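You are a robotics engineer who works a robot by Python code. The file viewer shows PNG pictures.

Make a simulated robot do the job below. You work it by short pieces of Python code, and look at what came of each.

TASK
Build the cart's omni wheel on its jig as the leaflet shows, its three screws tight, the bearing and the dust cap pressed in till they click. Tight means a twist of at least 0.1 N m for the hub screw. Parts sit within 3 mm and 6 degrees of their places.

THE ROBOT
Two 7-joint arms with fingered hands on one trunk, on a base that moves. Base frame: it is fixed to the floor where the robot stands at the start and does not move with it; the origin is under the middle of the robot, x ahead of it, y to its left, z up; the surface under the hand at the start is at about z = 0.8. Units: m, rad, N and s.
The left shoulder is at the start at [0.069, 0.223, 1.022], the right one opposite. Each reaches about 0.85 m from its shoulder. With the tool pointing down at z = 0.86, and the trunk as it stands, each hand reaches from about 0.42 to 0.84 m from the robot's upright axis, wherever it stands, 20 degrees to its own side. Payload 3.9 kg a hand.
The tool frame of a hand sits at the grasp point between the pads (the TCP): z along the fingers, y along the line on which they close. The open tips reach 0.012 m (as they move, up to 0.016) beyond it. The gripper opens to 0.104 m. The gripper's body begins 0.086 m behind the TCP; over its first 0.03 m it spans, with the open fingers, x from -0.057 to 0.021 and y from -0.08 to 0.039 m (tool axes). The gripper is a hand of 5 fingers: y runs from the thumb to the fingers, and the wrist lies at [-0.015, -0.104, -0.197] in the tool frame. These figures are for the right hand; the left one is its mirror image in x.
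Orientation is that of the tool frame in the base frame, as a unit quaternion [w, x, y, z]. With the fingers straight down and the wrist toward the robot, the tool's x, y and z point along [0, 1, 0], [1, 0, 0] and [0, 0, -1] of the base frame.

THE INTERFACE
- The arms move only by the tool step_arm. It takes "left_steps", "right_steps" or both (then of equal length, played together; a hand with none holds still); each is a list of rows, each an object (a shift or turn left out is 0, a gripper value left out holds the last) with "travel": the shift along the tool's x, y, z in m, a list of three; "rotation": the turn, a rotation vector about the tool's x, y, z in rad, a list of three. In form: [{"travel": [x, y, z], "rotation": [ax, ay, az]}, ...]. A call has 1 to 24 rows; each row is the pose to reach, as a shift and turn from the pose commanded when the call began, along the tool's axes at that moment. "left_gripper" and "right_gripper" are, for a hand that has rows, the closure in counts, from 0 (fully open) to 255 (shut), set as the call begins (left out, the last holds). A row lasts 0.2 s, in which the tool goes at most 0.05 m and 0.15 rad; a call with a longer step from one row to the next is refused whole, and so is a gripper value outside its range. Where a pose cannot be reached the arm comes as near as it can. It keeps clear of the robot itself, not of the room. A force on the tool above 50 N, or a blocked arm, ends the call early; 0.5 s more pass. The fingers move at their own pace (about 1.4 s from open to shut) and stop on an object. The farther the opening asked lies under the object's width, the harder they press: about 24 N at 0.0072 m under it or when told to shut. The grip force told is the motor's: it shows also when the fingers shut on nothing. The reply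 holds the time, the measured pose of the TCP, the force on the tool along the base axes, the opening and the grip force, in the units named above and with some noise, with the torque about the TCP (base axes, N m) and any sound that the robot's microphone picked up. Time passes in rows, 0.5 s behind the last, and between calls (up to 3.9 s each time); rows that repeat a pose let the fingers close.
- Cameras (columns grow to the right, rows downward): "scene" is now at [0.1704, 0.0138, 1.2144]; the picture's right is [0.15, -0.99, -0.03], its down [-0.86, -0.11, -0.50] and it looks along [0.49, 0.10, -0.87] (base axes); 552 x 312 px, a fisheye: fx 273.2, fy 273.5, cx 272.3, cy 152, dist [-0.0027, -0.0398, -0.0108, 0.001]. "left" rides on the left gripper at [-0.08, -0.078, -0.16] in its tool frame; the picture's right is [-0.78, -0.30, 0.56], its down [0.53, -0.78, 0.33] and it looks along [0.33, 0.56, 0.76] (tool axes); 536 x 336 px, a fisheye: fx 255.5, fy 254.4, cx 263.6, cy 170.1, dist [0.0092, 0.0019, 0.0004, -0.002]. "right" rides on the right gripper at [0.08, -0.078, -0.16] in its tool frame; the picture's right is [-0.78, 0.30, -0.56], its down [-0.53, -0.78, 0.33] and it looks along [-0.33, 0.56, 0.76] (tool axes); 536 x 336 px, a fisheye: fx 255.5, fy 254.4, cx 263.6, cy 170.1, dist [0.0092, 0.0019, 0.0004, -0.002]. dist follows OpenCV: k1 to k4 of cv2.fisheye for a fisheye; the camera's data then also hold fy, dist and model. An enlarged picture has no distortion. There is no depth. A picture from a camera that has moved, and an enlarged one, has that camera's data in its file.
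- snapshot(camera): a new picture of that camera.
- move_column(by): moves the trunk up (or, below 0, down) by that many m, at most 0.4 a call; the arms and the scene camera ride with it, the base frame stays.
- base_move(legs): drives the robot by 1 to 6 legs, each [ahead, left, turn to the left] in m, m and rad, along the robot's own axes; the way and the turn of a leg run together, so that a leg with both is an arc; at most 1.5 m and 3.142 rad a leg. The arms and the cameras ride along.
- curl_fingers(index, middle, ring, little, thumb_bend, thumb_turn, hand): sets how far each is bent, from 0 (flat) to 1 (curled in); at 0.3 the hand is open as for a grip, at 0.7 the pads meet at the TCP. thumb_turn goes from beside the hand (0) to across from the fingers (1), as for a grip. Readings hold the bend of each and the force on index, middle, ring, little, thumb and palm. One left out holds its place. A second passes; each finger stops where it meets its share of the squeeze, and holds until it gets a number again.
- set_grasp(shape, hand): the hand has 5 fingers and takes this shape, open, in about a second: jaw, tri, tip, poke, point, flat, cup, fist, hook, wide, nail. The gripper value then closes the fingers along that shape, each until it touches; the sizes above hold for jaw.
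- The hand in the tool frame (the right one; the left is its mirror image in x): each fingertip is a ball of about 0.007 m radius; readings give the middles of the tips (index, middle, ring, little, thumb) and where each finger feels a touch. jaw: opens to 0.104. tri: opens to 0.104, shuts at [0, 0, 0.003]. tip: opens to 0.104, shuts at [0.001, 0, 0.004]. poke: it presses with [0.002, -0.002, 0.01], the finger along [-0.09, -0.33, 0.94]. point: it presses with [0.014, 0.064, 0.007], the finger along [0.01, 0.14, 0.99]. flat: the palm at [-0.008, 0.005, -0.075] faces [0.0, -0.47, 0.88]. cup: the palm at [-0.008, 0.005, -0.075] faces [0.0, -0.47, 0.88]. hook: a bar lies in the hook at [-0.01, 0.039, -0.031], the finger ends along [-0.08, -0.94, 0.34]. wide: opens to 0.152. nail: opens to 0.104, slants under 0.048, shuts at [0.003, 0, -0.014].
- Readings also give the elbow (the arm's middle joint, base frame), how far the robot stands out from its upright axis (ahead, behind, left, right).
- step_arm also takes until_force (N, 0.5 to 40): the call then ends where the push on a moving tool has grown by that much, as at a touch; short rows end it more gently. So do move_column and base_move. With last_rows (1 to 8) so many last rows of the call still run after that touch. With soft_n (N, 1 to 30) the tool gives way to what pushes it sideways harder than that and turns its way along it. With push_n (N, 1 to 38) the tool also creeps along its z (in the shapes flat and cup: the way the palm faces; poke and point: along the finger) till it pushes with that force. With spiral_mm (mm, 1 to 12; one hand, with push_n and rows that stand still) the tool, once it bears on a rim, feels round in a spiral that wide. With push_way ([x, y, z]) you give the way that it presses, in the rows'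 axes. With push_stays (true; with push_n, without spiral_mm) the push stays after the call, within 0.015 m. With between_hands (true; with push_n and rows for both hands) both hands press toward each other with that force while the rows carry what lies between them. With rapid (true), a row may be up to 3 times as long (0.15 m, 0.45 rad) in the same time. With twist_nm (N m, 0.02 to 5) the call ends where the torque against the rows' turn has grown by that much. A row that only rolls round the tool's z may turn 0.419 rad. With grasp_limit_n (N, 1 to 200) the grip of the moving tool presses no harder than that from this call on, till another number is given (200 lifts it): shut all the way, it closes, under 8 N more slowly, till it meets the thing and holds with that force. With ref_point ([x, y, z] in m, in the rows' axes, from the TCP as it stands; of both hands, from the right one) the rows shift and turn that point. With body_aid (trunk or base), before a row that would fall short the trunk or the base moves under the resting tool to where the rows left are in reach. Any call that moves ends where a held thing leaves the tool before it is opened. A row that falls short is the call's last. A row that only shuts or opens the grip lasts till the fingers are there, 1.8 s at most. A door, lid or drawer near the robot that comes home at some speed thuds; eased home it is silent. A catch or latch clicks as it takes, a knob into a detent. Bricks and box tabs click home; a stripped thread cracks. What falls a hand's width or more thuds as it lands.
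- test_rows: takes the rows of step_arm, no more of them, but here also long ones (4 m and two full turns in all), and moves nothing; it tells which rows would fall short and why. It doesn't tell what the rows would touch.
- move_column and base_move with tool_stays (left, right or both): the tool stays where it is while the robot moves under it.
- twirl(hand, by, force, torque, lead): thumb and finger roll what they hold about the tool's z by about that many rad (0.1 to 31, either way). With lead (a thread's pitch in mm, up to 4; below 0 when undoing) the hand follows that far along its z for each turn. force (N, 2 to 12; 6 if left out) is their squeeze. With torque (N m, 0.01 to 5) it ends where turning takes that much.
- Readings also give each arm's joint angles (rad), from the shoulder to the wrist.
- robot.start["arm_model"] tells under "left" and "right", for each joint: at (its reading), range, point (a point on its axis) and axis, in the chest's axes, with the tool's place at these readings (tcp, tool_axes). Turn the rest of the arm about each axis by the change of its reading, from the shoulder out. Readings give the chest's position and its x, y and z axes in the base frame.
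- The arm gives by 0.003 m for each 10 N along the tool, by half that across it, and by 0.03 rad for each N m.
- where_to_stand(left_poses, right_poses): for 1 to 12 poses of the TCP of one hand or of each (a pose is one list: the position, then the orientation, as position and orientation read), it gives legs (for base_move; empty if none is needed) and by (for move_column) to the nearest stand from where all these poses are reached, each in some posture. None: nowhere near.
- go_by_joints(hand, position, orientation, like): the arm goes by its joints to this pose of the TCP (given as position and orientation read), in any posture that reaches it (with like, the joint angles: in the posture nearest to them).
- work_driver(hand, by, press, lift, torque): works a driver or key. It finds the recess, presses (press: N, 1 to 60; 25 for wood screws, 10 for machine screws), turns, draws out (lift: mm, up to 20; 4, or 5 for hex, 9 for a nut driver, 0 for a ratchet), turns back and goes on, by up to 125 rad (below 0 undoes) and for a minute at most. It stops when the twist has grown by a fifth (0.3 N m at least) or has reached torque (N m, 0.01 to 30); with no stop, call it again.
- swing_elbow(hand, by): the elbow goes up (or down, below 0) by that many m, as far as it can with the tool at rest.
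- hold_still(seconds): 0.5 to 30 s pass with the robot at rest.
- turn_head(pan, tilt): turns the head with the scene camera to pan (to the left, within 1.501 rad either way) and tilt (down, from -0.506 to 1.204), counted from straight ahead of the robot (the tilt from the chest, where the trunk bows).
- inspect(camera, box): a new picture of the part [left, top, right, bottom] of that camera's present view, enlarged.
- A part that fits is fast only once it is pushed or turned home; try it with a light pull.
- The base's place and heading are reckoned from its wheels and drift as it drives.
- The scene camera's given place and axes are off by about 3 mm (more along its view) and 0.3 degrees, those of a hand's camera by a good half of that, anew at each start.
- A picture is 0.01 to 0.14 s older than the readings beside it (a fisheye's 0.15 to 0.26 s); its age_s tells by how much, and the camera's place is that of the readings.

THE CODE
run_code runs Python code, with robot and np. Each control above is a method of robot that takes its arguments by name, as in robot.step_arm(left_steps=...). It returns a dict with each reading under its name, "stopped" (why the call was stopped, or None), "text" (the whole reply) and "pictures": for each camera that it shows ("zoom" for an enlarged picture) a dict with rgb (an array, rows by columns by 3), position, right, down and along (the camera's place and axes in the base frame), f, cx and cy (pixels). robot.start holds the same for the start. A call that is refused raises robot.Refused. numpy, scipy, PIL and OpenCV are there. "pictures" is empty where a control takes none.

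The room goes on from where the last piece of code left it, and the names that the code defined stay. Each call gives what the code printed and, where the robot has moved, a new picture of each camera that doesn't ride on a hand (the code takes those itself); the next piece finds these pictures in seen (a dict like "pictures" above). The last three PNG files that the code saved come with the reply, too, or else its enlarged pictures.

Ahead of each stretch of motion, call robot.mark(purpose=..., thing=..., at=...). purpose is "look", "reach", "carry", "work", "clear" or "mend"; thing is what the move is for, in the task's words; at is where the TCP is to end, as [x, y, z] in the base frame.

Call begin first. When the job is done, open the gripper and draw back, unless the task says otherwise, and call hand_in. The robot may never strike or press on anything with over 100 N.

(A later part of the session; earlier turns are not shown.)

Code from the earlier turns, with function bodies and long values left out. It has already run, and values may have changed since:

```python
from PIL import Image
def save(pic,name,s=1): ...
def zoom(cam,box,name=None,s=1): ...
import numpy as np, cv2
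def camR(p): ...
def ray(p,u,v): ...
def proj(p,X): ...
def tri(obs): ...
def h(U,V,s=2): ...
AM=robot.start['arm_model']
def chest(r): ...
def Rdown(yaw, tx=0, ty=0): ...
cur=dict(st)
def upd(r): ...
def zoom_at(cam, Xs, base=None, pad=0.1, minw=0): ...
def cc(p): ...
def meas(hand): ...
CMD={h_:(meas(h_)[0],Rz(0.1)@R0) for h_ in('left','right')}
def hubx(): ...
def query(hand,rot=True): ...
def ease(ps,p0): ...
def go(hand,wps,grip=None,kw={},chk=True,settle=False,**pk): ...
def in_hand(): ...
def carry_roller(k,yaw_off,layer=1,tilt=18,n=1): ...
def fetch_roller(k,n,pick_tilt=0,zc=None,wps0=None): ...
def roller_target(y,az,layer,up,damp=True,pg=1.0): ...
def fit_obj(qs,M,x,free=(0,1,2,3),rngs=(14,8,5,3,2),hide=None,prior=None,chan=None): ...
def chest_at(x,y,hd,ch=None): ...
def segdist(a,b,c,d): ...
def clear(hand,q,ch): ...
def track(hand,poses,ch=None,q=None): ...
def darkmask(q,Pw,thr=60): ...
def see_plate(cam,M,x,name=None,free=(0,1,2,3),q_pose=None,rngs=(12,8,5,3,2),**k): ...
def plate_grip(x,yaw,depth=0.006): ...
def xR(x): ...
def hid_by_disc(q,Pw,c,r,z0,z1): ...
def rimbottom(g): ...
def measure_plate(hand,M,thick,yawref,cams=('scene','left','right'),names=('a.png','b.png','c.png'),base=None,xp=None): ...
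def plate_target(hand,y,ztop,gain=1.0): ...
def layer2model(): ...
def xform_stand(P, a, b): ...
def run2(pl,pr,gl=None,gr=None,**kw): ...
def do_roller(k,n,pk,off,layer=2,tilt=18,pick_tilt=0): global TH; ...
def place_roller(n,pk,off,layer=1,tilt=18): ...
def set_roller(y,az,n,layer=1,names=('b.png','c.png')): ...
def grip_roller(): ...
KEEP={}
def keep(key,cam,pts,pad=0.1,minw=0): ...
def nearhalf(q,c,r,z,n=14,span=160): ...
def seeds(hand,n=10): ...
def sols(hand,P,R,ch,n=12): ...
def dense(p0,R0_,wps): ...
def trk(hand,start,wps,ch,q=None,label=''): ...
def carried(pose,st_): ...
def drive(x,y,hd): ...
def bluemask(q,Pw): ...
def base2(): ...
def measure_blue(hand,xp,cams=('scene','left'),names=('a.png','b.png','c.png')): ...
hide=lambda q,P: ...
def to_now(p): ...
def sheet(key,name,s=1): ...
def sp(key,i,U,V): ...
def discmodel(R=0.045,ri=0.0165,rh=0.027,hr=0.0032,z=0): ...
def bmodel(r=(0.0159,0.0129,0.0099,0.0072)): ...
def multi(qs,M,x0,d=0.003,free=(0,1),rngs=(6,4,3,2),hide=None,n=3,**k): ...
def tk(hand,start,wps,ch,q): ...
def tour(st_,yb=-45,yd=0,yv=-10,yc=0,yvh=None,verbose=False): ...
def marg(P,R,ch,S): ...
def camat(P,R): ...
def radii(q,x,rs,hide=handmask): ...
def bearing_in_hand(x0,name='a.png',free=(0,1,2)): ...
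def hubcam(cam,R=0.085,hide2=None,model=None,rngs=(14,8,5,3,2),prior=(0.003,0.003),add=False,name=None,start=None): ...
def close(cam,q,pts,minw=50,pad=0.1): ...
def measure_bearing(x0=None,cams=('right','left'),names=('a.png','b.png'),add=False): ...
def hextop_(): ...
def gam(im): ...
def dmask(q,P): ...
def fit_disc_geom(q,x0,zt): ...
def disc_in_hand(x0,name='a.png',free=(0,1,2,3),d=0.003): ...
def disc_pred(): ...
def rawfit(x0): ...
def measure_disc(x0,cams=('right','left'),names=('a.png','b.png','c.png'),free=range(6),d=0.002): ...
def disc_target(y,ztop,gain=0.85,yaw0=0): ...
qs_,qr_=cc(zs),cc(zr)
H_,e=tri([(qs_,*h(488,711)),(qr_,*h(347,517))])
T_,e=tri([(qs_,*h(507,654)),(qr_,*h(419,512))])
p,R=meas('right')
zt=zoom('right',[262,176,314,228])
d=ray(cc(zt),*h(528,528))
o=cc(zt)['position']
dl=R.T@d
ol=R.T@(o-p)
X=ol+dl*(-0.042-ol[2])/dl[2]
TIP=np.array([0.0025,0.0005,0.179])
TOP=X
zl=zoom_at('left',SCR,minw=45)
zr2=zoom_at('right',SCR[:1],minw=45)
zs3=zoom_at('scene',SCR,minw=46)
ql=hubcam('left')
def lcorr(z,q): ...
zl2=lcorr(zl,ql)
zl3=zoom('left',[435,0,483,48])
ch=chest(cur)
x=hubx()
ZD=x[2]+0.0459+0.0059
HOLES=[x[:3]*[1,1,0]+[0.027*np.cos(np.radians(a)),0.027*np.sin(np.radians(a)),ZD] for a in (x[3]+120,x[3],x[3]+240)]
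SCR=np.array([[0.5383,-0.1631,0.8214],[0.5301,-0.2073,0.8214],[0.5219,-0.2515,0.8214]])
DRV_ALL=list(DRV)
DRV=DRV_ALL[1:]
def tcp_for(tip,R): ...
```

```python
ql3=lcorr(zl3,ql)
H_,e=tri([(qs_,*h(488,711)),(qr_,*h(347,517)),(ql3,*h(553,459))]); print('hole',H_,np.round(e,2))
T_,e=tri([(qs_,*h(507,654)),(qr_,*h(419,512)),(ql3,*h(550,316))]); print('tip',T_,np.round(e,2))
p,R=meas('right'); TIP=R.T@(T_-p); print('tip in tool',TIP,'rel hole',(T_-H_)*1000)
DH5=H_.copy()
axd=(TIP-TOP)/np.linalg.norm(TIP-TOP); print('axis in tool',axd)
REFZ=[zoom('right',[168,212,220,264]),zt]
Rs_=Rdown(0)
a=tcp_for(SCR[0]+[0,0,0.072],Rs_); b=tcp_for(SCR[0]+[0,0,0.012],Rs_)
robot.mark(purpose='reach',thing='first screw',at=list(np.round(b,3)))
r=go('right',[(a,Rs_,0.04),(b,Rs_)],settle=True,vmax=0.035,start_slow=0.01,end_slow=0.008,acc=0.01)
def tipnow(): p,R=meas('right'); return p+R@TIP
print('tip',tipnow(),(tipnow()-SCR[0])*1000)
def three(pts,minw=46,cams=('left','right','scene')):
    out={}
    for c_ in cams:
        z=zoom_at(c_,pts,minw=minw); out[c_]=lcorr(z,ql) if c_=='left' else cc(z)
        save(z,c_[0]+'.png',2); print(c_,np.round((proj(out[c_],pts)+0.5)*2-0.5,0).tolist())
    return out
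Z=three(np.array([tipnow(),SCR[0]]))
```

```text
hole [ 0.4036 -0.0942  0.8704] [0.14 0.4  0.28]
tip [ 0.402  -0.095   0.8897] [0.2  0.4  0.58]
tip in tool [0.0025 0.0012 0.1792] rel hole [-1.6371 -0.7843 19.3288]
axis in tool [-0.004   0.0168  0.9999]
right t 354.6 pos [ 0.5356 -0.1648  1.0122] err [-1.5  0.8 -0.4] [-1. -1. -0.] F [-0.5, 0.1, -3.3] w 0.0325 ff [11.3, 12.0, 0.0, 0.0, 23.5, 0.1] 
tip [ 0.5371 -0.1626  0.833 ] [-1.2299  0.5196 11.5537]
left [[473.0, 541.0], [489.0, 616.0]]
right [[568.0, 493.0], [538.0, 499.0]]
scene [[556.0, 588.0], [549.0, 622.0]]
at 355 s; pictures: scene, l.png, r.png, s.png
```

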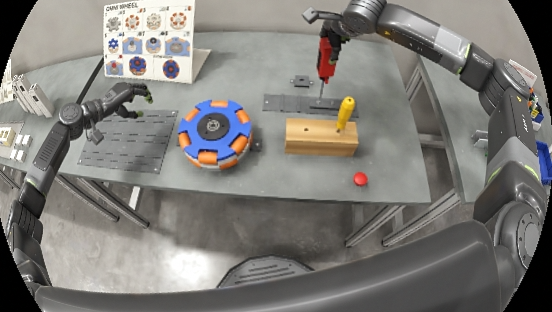

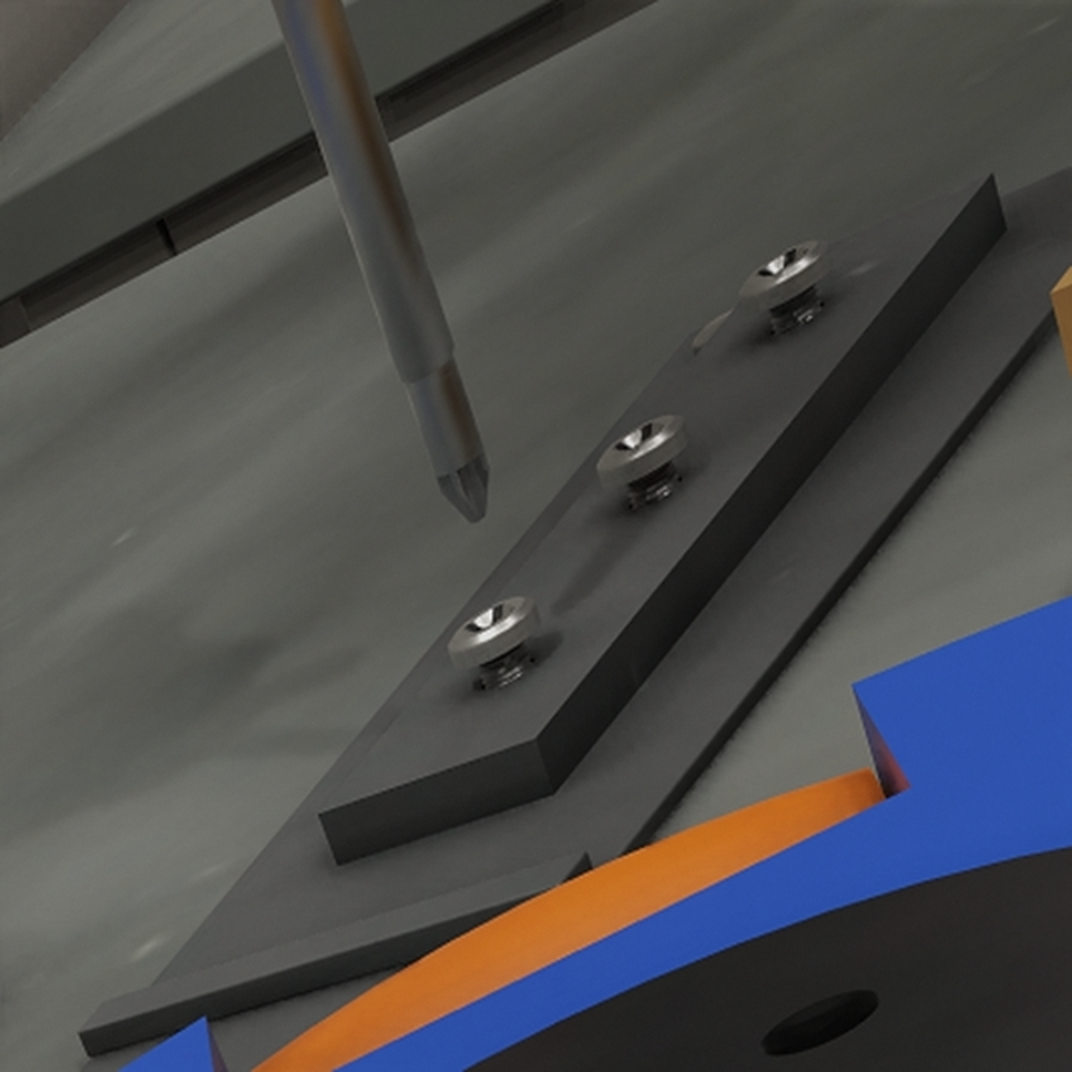

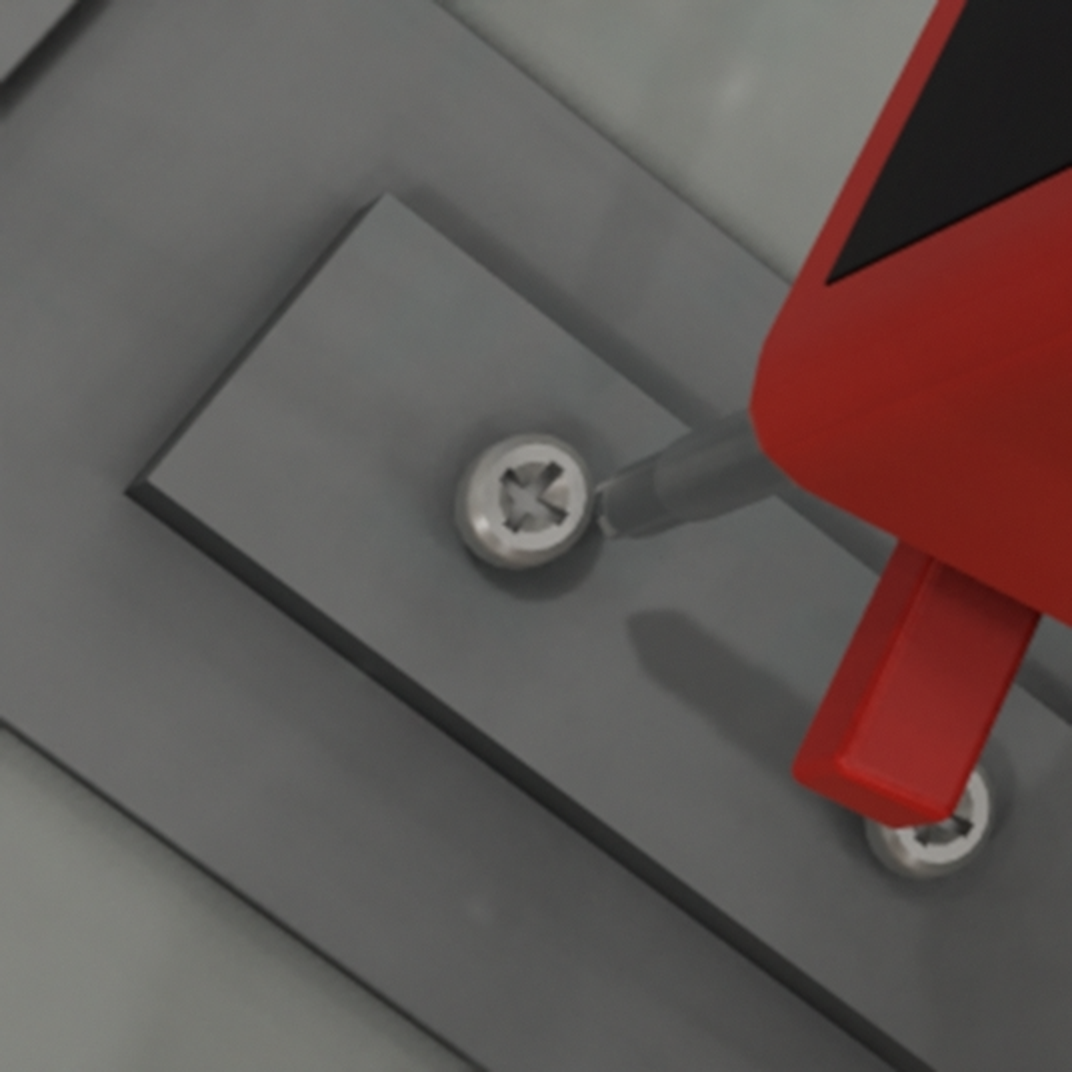

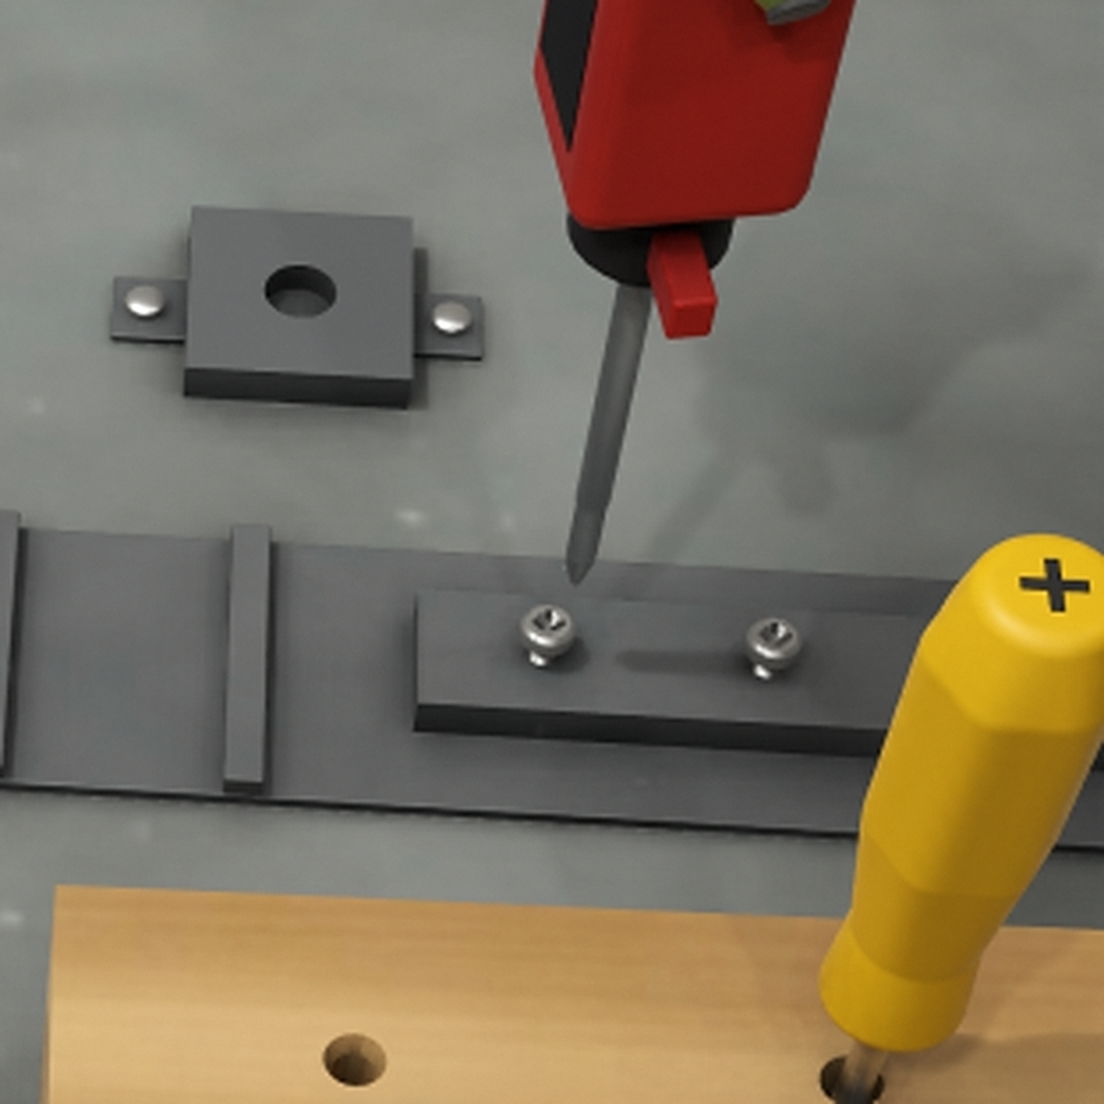

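```python
T_,e=tri([(Z['left'],*h(476,520)),(Z['right'],*h(604,512)),(Z['scene'],*h(575,584))]); print('tip',T_,np.round(e,2))
S_,e=tri([(Z['left'],*h(490,616)),(Z['right'],*h(534,497)),(Z['scene'],*h(549,621))]); print('screw',S_,np.round(e,2))
p,R=meas('right'); print('tip in tool',R.T@(T_-p),'was',TIP,'rel',(T_-S_)*1000)
n1=zoom('right',[168,212,220,264]); n2=zoom('right',[262,176,314,228])
save(np.vstack([np.hstack([REFZ[0]['rgb'],n1['rgb']]),np.hstack([REFZ[1]['rgb'],n2['rgb']])]),'a.png')
zoom('right',[190,120,350,280],'b.png',2)
print(r['text'])
```

```text
tip [ 0.5368 -0.1658  0.8343] [0.37 0.2  0.33]
screw [ 0.5382 -0.1629  0.8216] [0.14 0.21 0.26]
tip in tool [-0.0008  0.0009  0.1779] was [0.0025 0.0012 0.1792] rel [-1.4482 -2.9397 12.7567]
clock: 354.6
left_position: [0.5046, 0.3439, 0.9174]
left_orientation: [0.223, 0.894, 0.377, 0.093]
left_ft_force: [0.3, 0.4, 0.3]
left_torque: [-0.04, -0.01, -0.02]
left_grip_width: 0.0294
left_finger_force: 0.0
left_shape: tri
left_bend: [0.58, 0.58, 0.95, 0.96, 0.59, 1.0]
left_finger forces: [0.1, 0.0, 0.1, 0.0, 0.0, 0.0]
left_fingertips: [[-0.0088, 0.0216, 0.0037], [0.0091, 0.022, 0.0038], [0.0248, -0.0075, -0.0553], [0.0359, -0.0079, -0.0622], [0.0005, -0.0229, 0.0033]]
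left_joint angles: [0.794, 0.841, -0.953, 1.218, 2.176, -0.623, -1.248]
left_elbow: [0.0861, 0.5164, 1.1072]
right_position: [0.5356, -0.1648, 1.0122]
right_orientation: [0.001, 0.707, 0.707, 0.0]
right_ft_force: [-0.5, 0.1, -3.3]
right_torque: [0.02, -0.03, 0.01]
right_grip_width: 0.0325
right_finger_force: 24.5
right_shape: tri
right_bend: [0.56, 0.57, 1.0, 1.0, 0.55, 1.0]
right_finger forces: [11.3, 12.0, 0.0, 0.0, 23.5, 0.1]
right_fingertips: [[0.009, 0.0246, 0.0041], [-0.0078, 0.0238, 0.0039], [-0.0248, -0.0049, -0.0656], [-0.0372, -0.004, -0.0713], [-0.0004, -0.0273, 0.0022]]
right_touch: [[0.0086, 0.02, 0.0037], [-0.008, 0.0201, 0.0045], -, -, [-0.0005, -0.0218, 0.0027]]
right_joint angles: [1.414, 0.874, -1.496, 1.635, -2.201, 1.121, -2.168]
right_elbow: [0.2103, -0.3909, 1.2248]
right joints allow a turn about the tool's z of: [2.269, -0.524]
trunk travel left (down, up): [-0.373, 0.018]
robot x, y, heading: [-0.0569, 0.0484, 0.079]
stands out: [0.635, 0.315, 0.532, 0.531]
chest position: [-0.0836, 0.047, 1.2595]
chest axes: [[0.9966, 0.0822, -0.0039], [-0.0822, 0.9966, 0.0], [0.0039, 0.0003, 1.0]]
head pan, tilt: [-0.199, 1.04]
at 355 s; pictures: a.png, b.png
```

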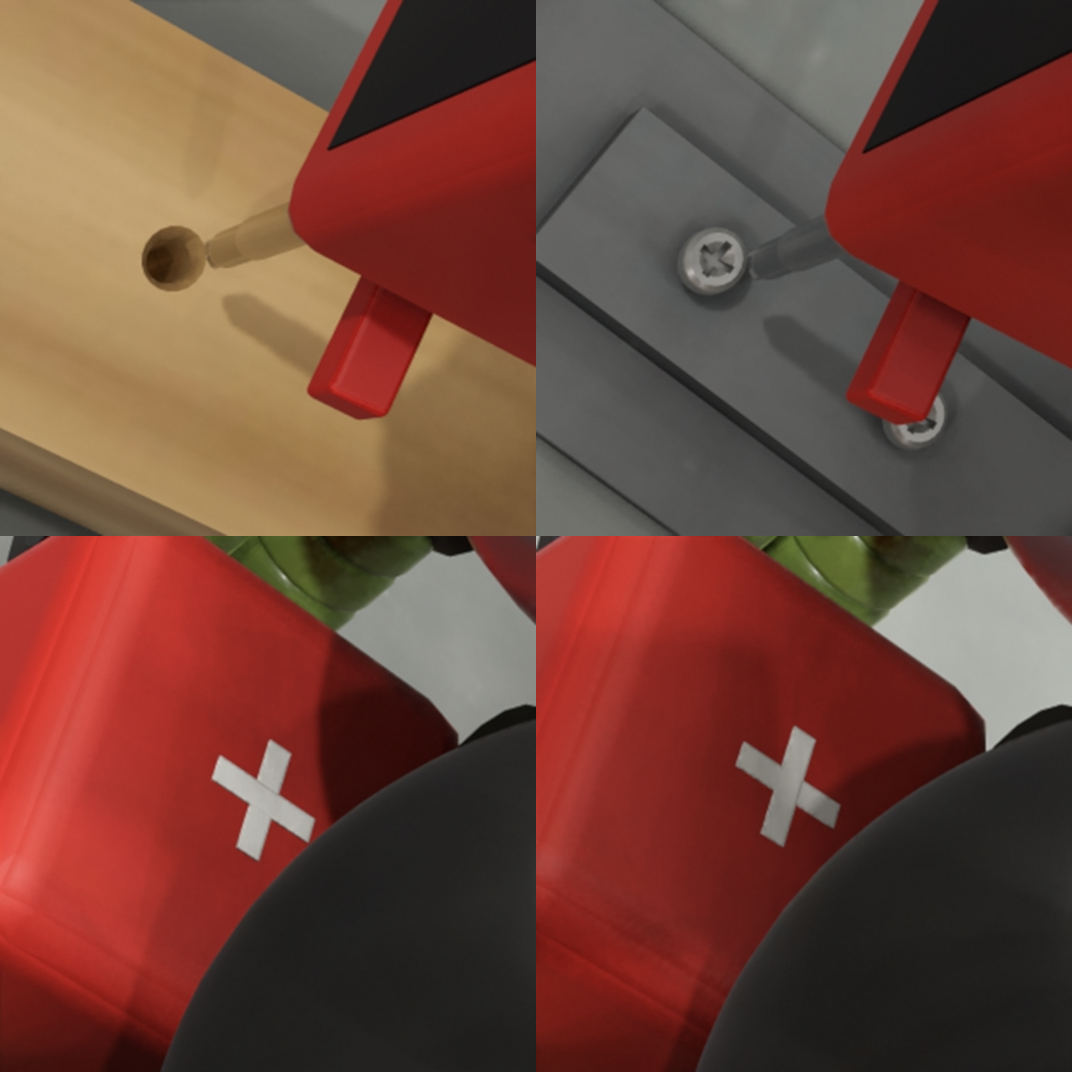

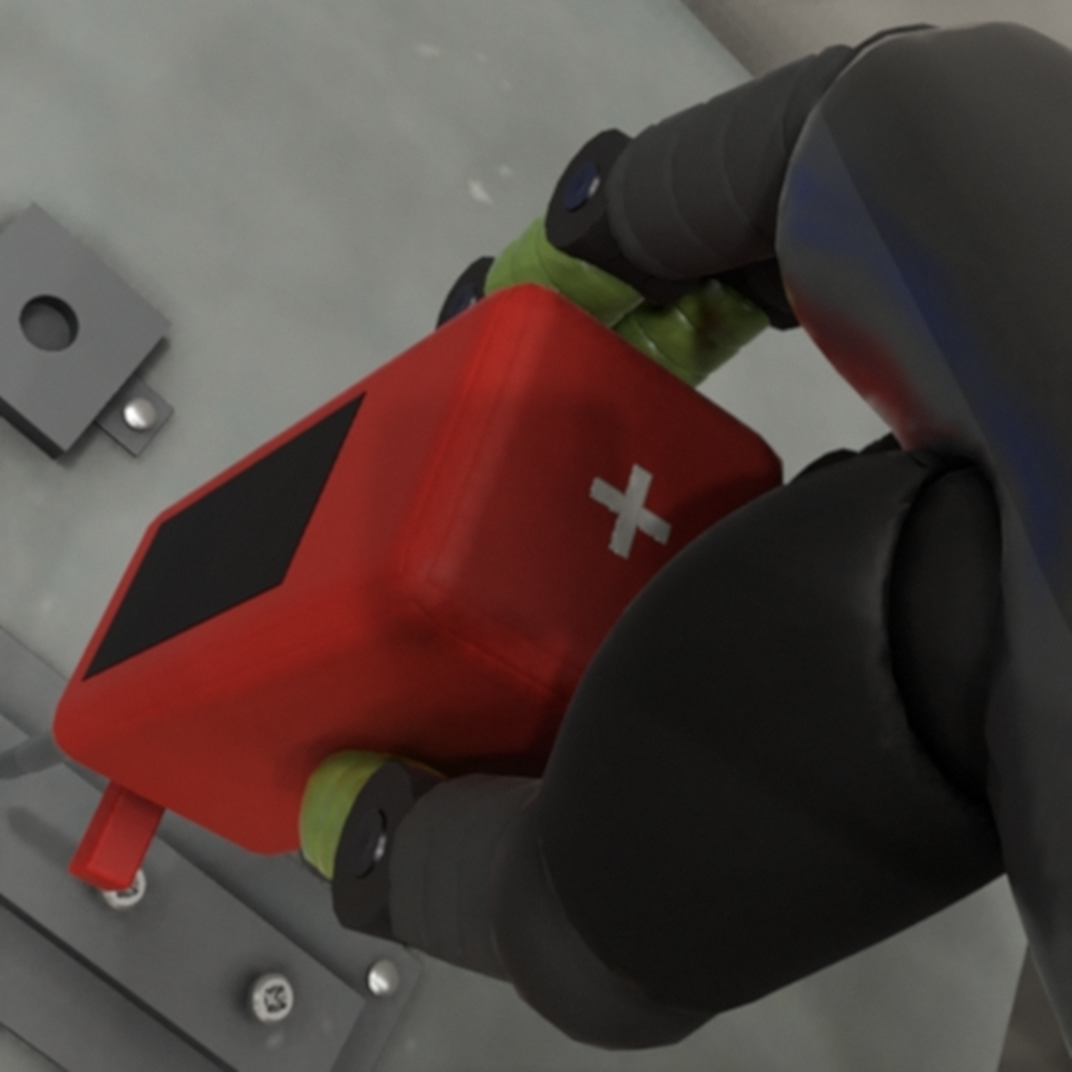

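```python
TIP=R.T@(T_-p); SCR[0]=S_
tg=CMD['right'][0]+(S_-T_)+[0,0,0.006]
robot.mark(purpose='reach',thing='first screw',at=list(np.round(tg,3)))
r=go('right',[(tg,Rs_)],settle=True,vmax=0.006,start_slow=0.004,end_slow=0.003)
print((tipnow()-SCR[0])*1000)
Z=three(np.array([tipnow(),SCR[0]]))
```

```text
right t 355.7 pos [ 0.5395 -0.1621  1.0053] err [ 1.   0.5 -0.6] [-1. -1.  0.] F [0.0, 0.0, -3.5] w 0.0324 ff [11.3, 12.1, 0.1, 0.0, 23.5, 0.0] 
[ 2.4518 -0.2397  5.8567]
left [[463.0, 569.0], [494.0, 598.0]]
right [[580.0, 485.0], [541.0, 519.0]]
scene [[567.0, 593.0], [564.0, 622.0]]
at 356 s; pictures: scene, l.png, r.png, s.png
```

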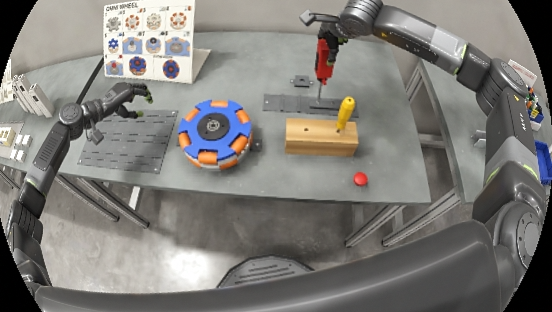

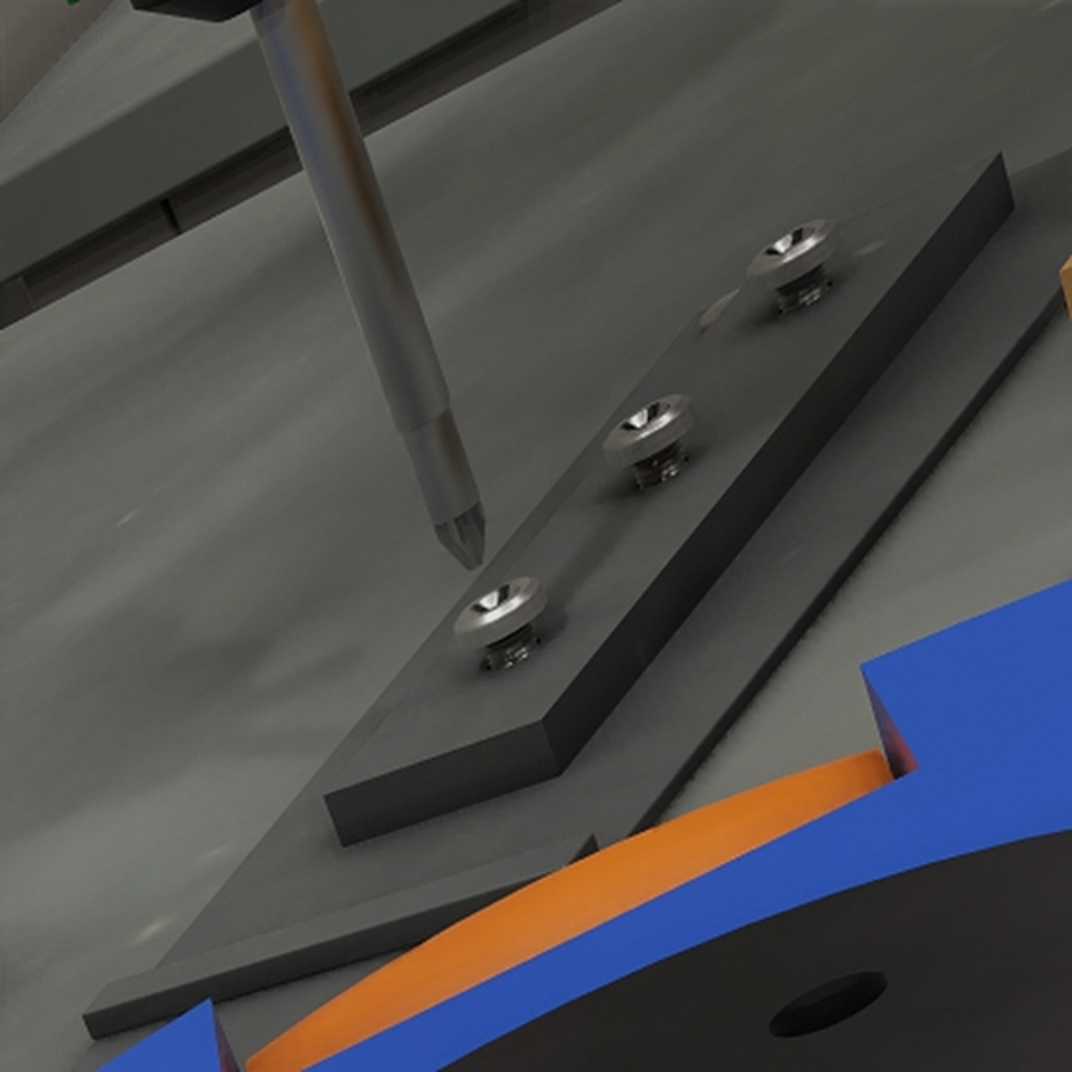

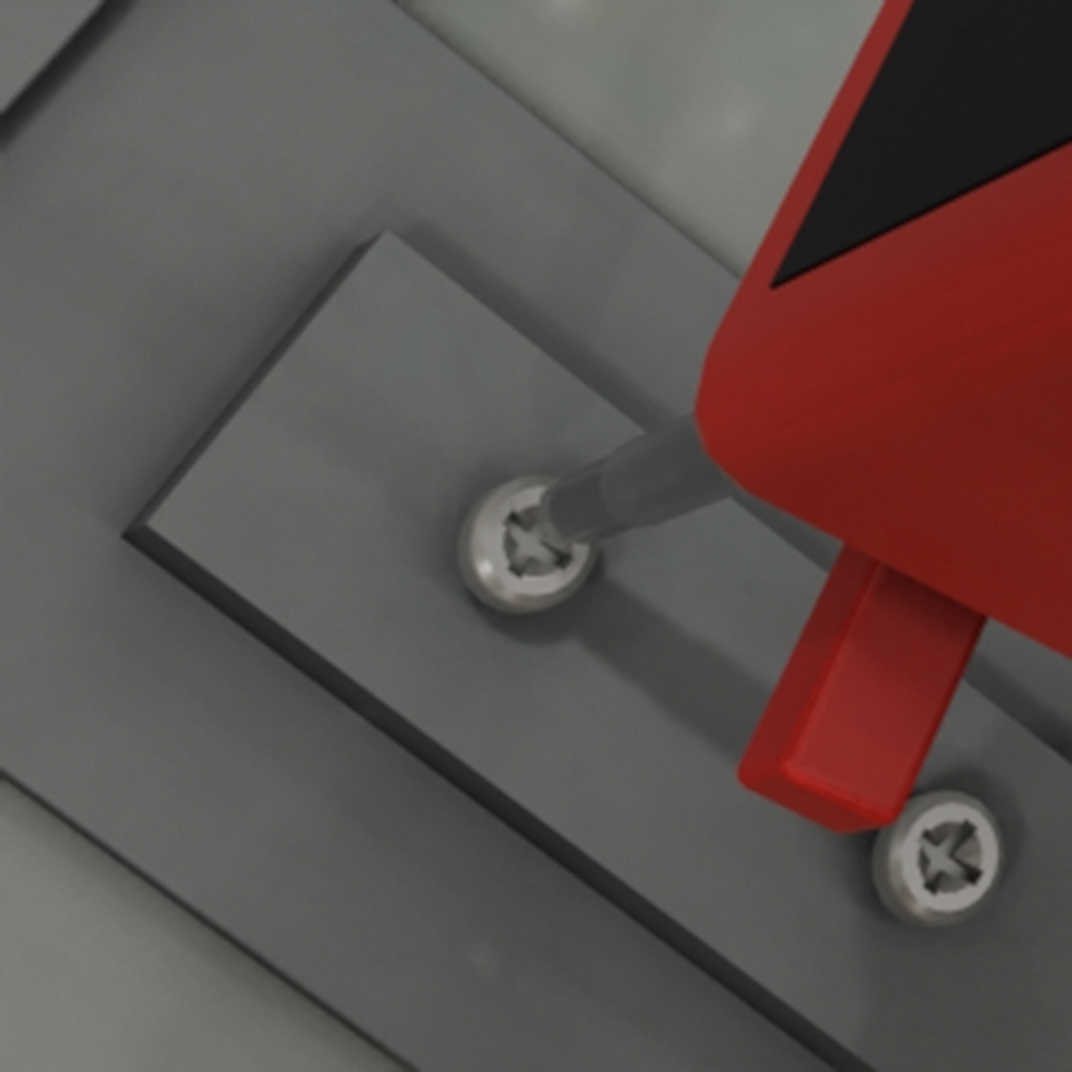

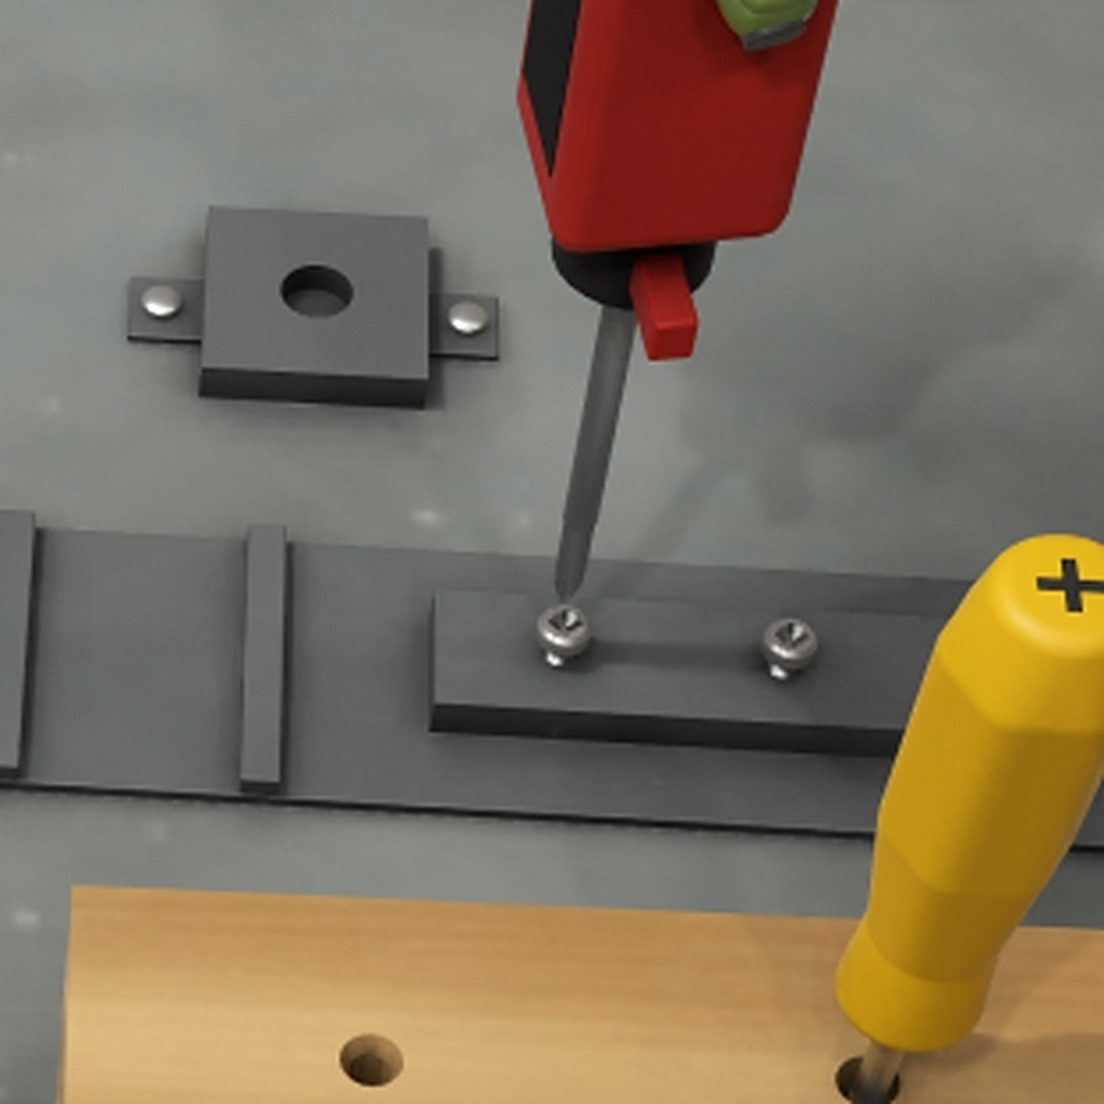

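```python
def rel3(Z,tp,sc):
    T_,e=tri([(Z[c_],*h(*uv)) for c_,uv in tp.items()]); S_,e2=tri([(Z[c_],*h(*uv)) for c_,uv in sc.items()])
    p,R=meas('right'); print('tip',T_,np.round(e,2),'target',S_,np.round(e2,2),'\n rel',np.round((T_-S_)*1000,2),'tip in tool',R.T@(T_-p)); return T_,S_
T_,S_=rel3(Z,{'left':(474,568),'right':(549,516),'scene':(565,600)},{'left':(496,596),'right':(536,542),'scene':(565,621)})
print(query('right'),CMD['right'][0])
print(robot.work_driver.__doc__)
```

```text
tip [ 0.5383 -0.162   0.8274] [0.67 0.91 0.46] target [ 0.5374 -0.1629  0.8219] [0.63 1.04 0.57] 
 rel [0.95 0.97 5.48] tip in tool [ 0.0004 -0.0014  0.1779]
(array([ 0.538 , -0.163 ,  1.0054]), array([[-0.0011,  1.    ,  0.0002],
       [ 1.    ,  0.0011, -0.0011],
       [-0.0011,  0.0002, -1.    ]])) [ 0.5385 -0.1626  1.0059]
None
at 356 s; pictures: scene
```

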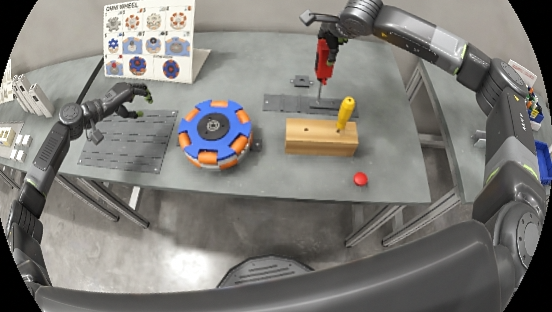

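```python
robot.mark(purpose='reach',thing='first screw',at=[0.538,-0.163,1.017])
r=upd(robot.work_driver(hand='right',by=1.0,press=6,lift=20))
def wtext(r):
    print('stopped:',r['stopped']); print('\n'.join(l for l in r['text'].split('\n') if not l.startswith('left') and l.split(':')[0] not in('trunk travel left (down, up)','robot x, y, heading','stands out','chest position','chest axes','head pan, tilt','right_elbow','right_shape')))
wtext(r)
CMD['right']=query('right'); print(CMD['right'])
Z=three(np.array([tipnow(),SCR[0]]))
```

```text
stopped: the bit has found no recess
clock: 449.4
right_position: [0.5382, -0.1636, 0.9985]
right_orientation: [0.003, 0.978, 0.209, -0.003]
right_ft_force: [0.1, 0.3, -3.3]
right_torque: [0.01, 0.02, -0.02]
right_grip_width: 0.0326
right_finger_force: 23.5
right_bend: [0.56, 0.57, 1.0, 1.0, 0.55, 1.0]
right_finger forces: [11.2, 12.3, 0.1, 0.0, 23.5, 0.0]
right_fingertips: [[0.009, 0.0246, 0.0041], [-0.0078, 0.0238, 0.0039], [-0.0248, -0.0049, -0.0656], [-0.0372, -0.004, -0.0713], [0.0006, -0.0269, 0.0036]]
right_touch: [[0.0097, 0.02, 0.0043], [-0.0081, 0.0201, 0.0043], -, -, [0.0008, -0.022, 0.0023]]
right_joint angles: [1.428, 0.522, -1.541, 1.318, -2.269, 1.787, -1.159]
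turned: 0.0
stopped: the bit has found no recess
(array([ 0.5383, -0.1637,  0.9981]), array([[ 0.9123,  0.4096, -0.0038],
       [ 0.4095, -0.9123, -0.0065],
       [-0.0062,  0.0044, -1.    ]]))
left [[477.0, 579.0], [460.0, 589.0]]
right [[581.0, 491.0], [545.0, 504.0]]
scene [[566.0, 607.0], [550.0, 600.0]]
at 449 s; pictures: scene, l.png, r.png, s.png
```

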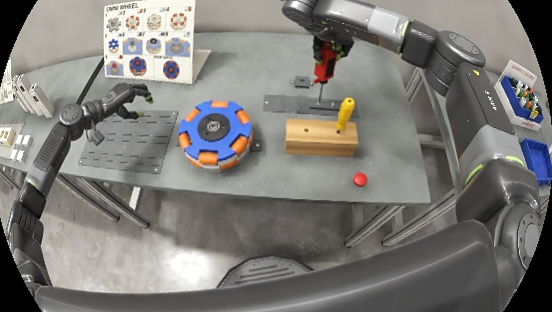

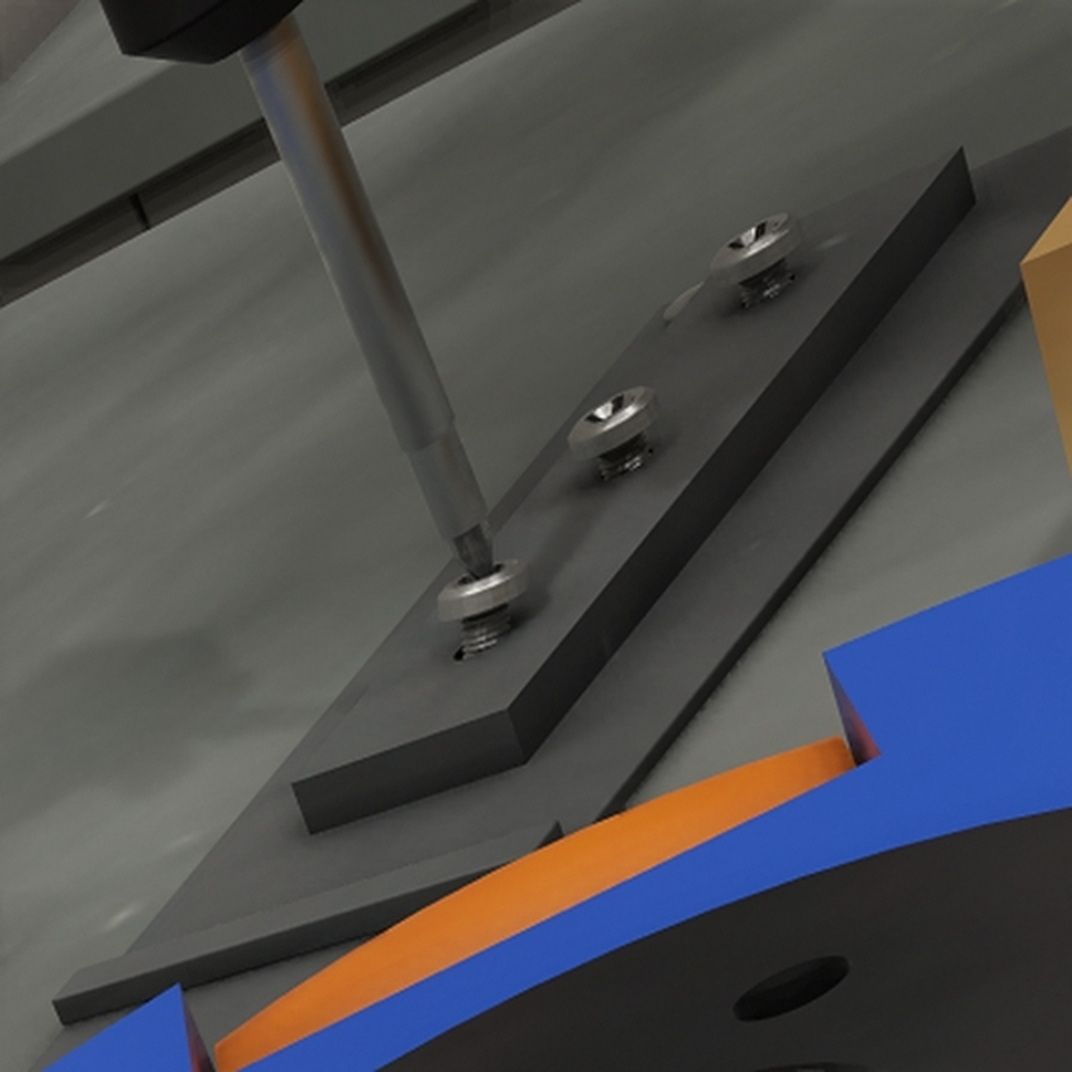

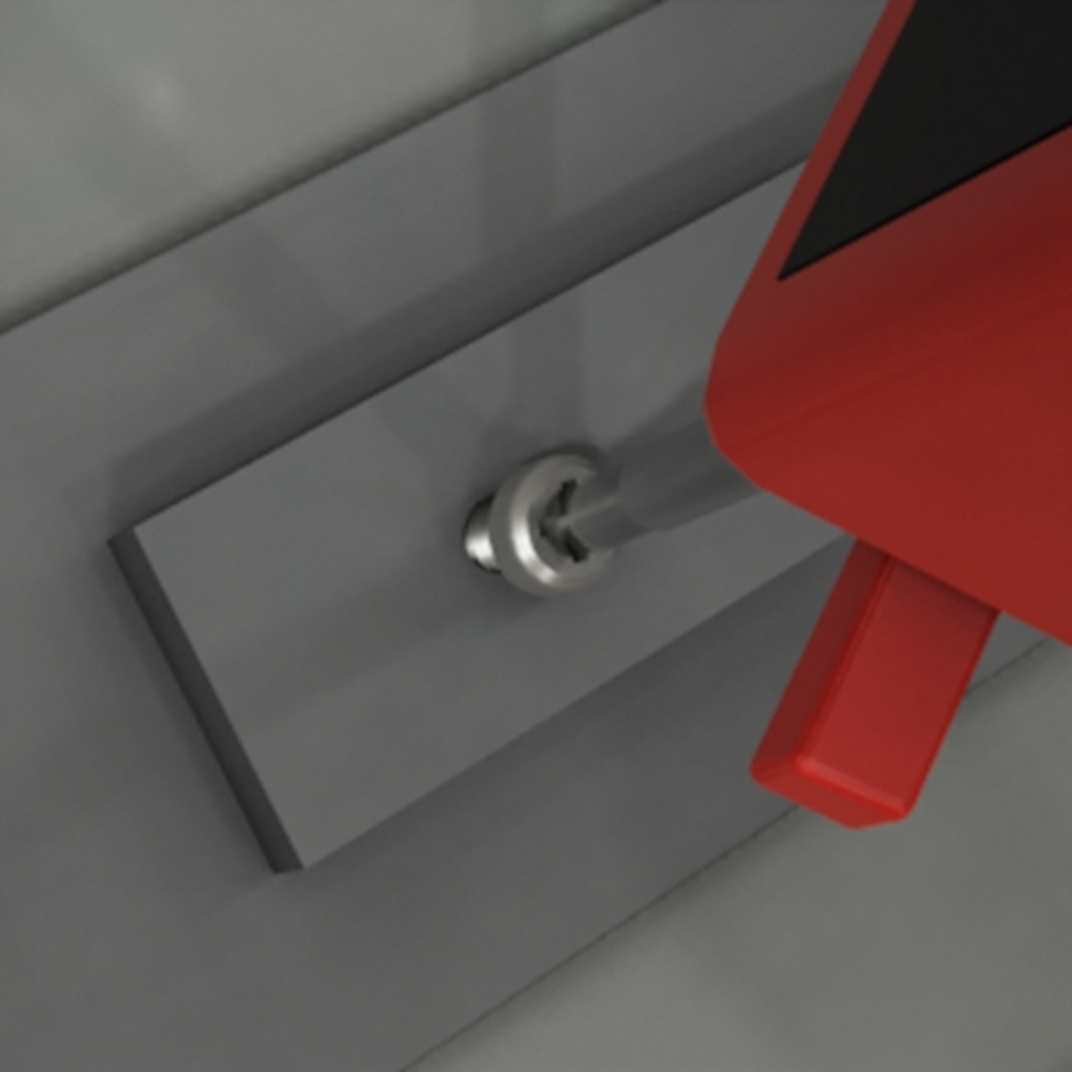

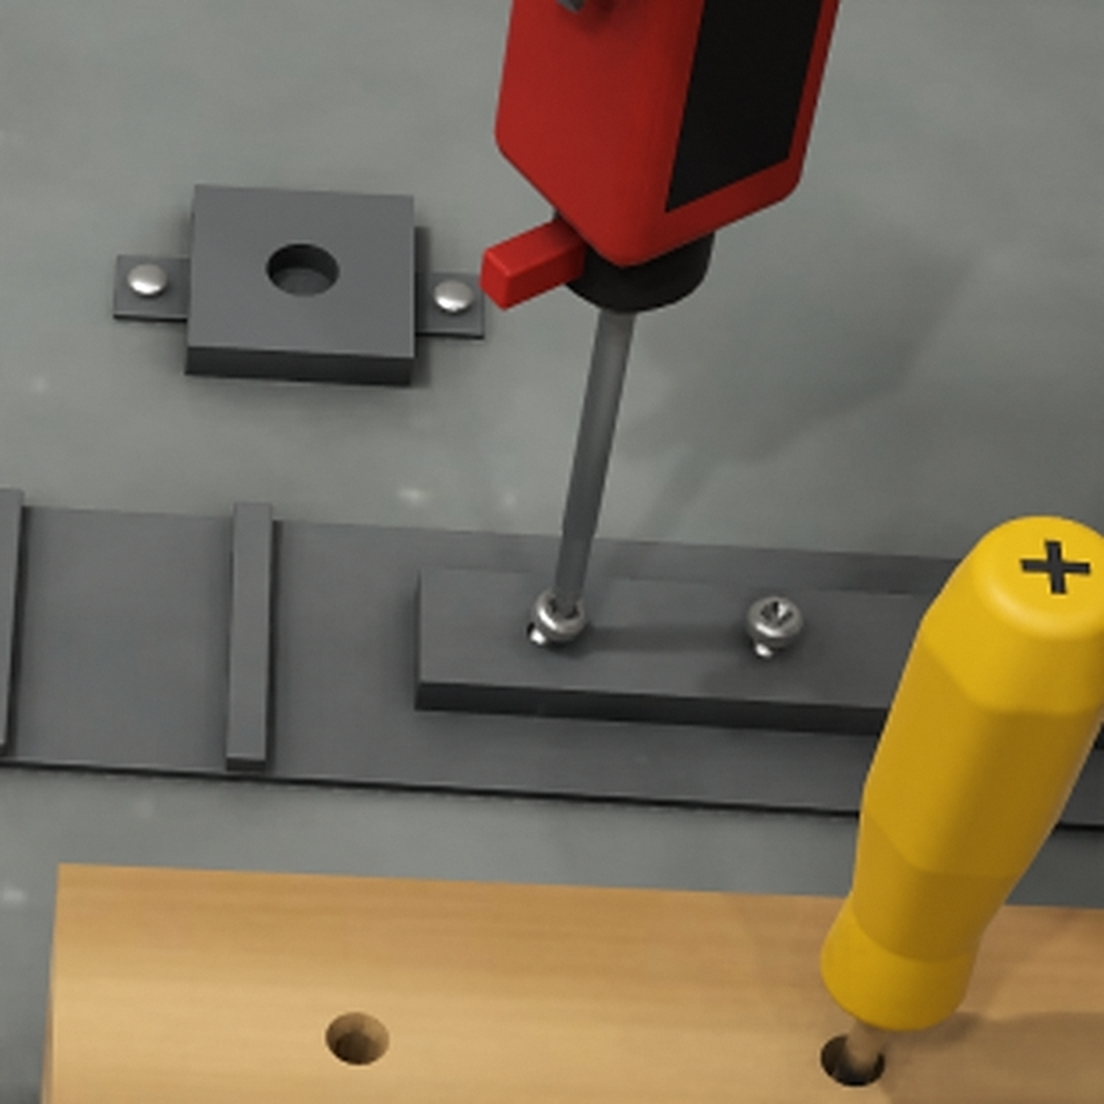

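```python
Zold=Z
ql=hubcam('left')
print(cur['chest position'],cur['head pan, tilt'],cur['robot x, y, heading'],cur['left_position'])
Z=three(np.array([tipnow(),SCR[0]]))
def crop(Zc,X,name=None,w=70,s=8):
    u,v=proj(Zc,X)[0]; u0,v0=int(u-w),int(v-w); im=Zc['rgb'][v0:v0+2*w,u0:u0+2*w]
    im=np.array(Image.fromarray(im).resize((2*w*s,2*w*s),Image.BICUBIC))
    if name: save(im,name)
    print('origin',u0,v0,'scale',s); return u0,v0,s
o1=crop(Z['left'],tipnow(),'a.png'); o2=crop(Z['right'],tipnow(),'b.png'); o3=crop(Z['scene'],tipnow(),'c.png')
```

```text
left hub fit 155 183 0.06 shift mm [-1.4  -0.08  1.22] rot mrad [ 0.3 -2.1 -0.2]
[-0.0853, 0.0468, 1.2617] [-0.199, 1.04] [-0.0569, 0.0484, 0.079] [0.5046, 0.3444, 0.9172]
left [[478.0, 578.0], [461.0, 587.0]]
right [[581.0, 491.0], [545.0, 504.0]]
scene [[566.0, 607.0], [550.0, 600.0]]
origin 168 218 scale 8
origin 220 175 scale 8
origin 212 233 scale 8
at 449 s; pictures: a.png, b.png, c.png
```

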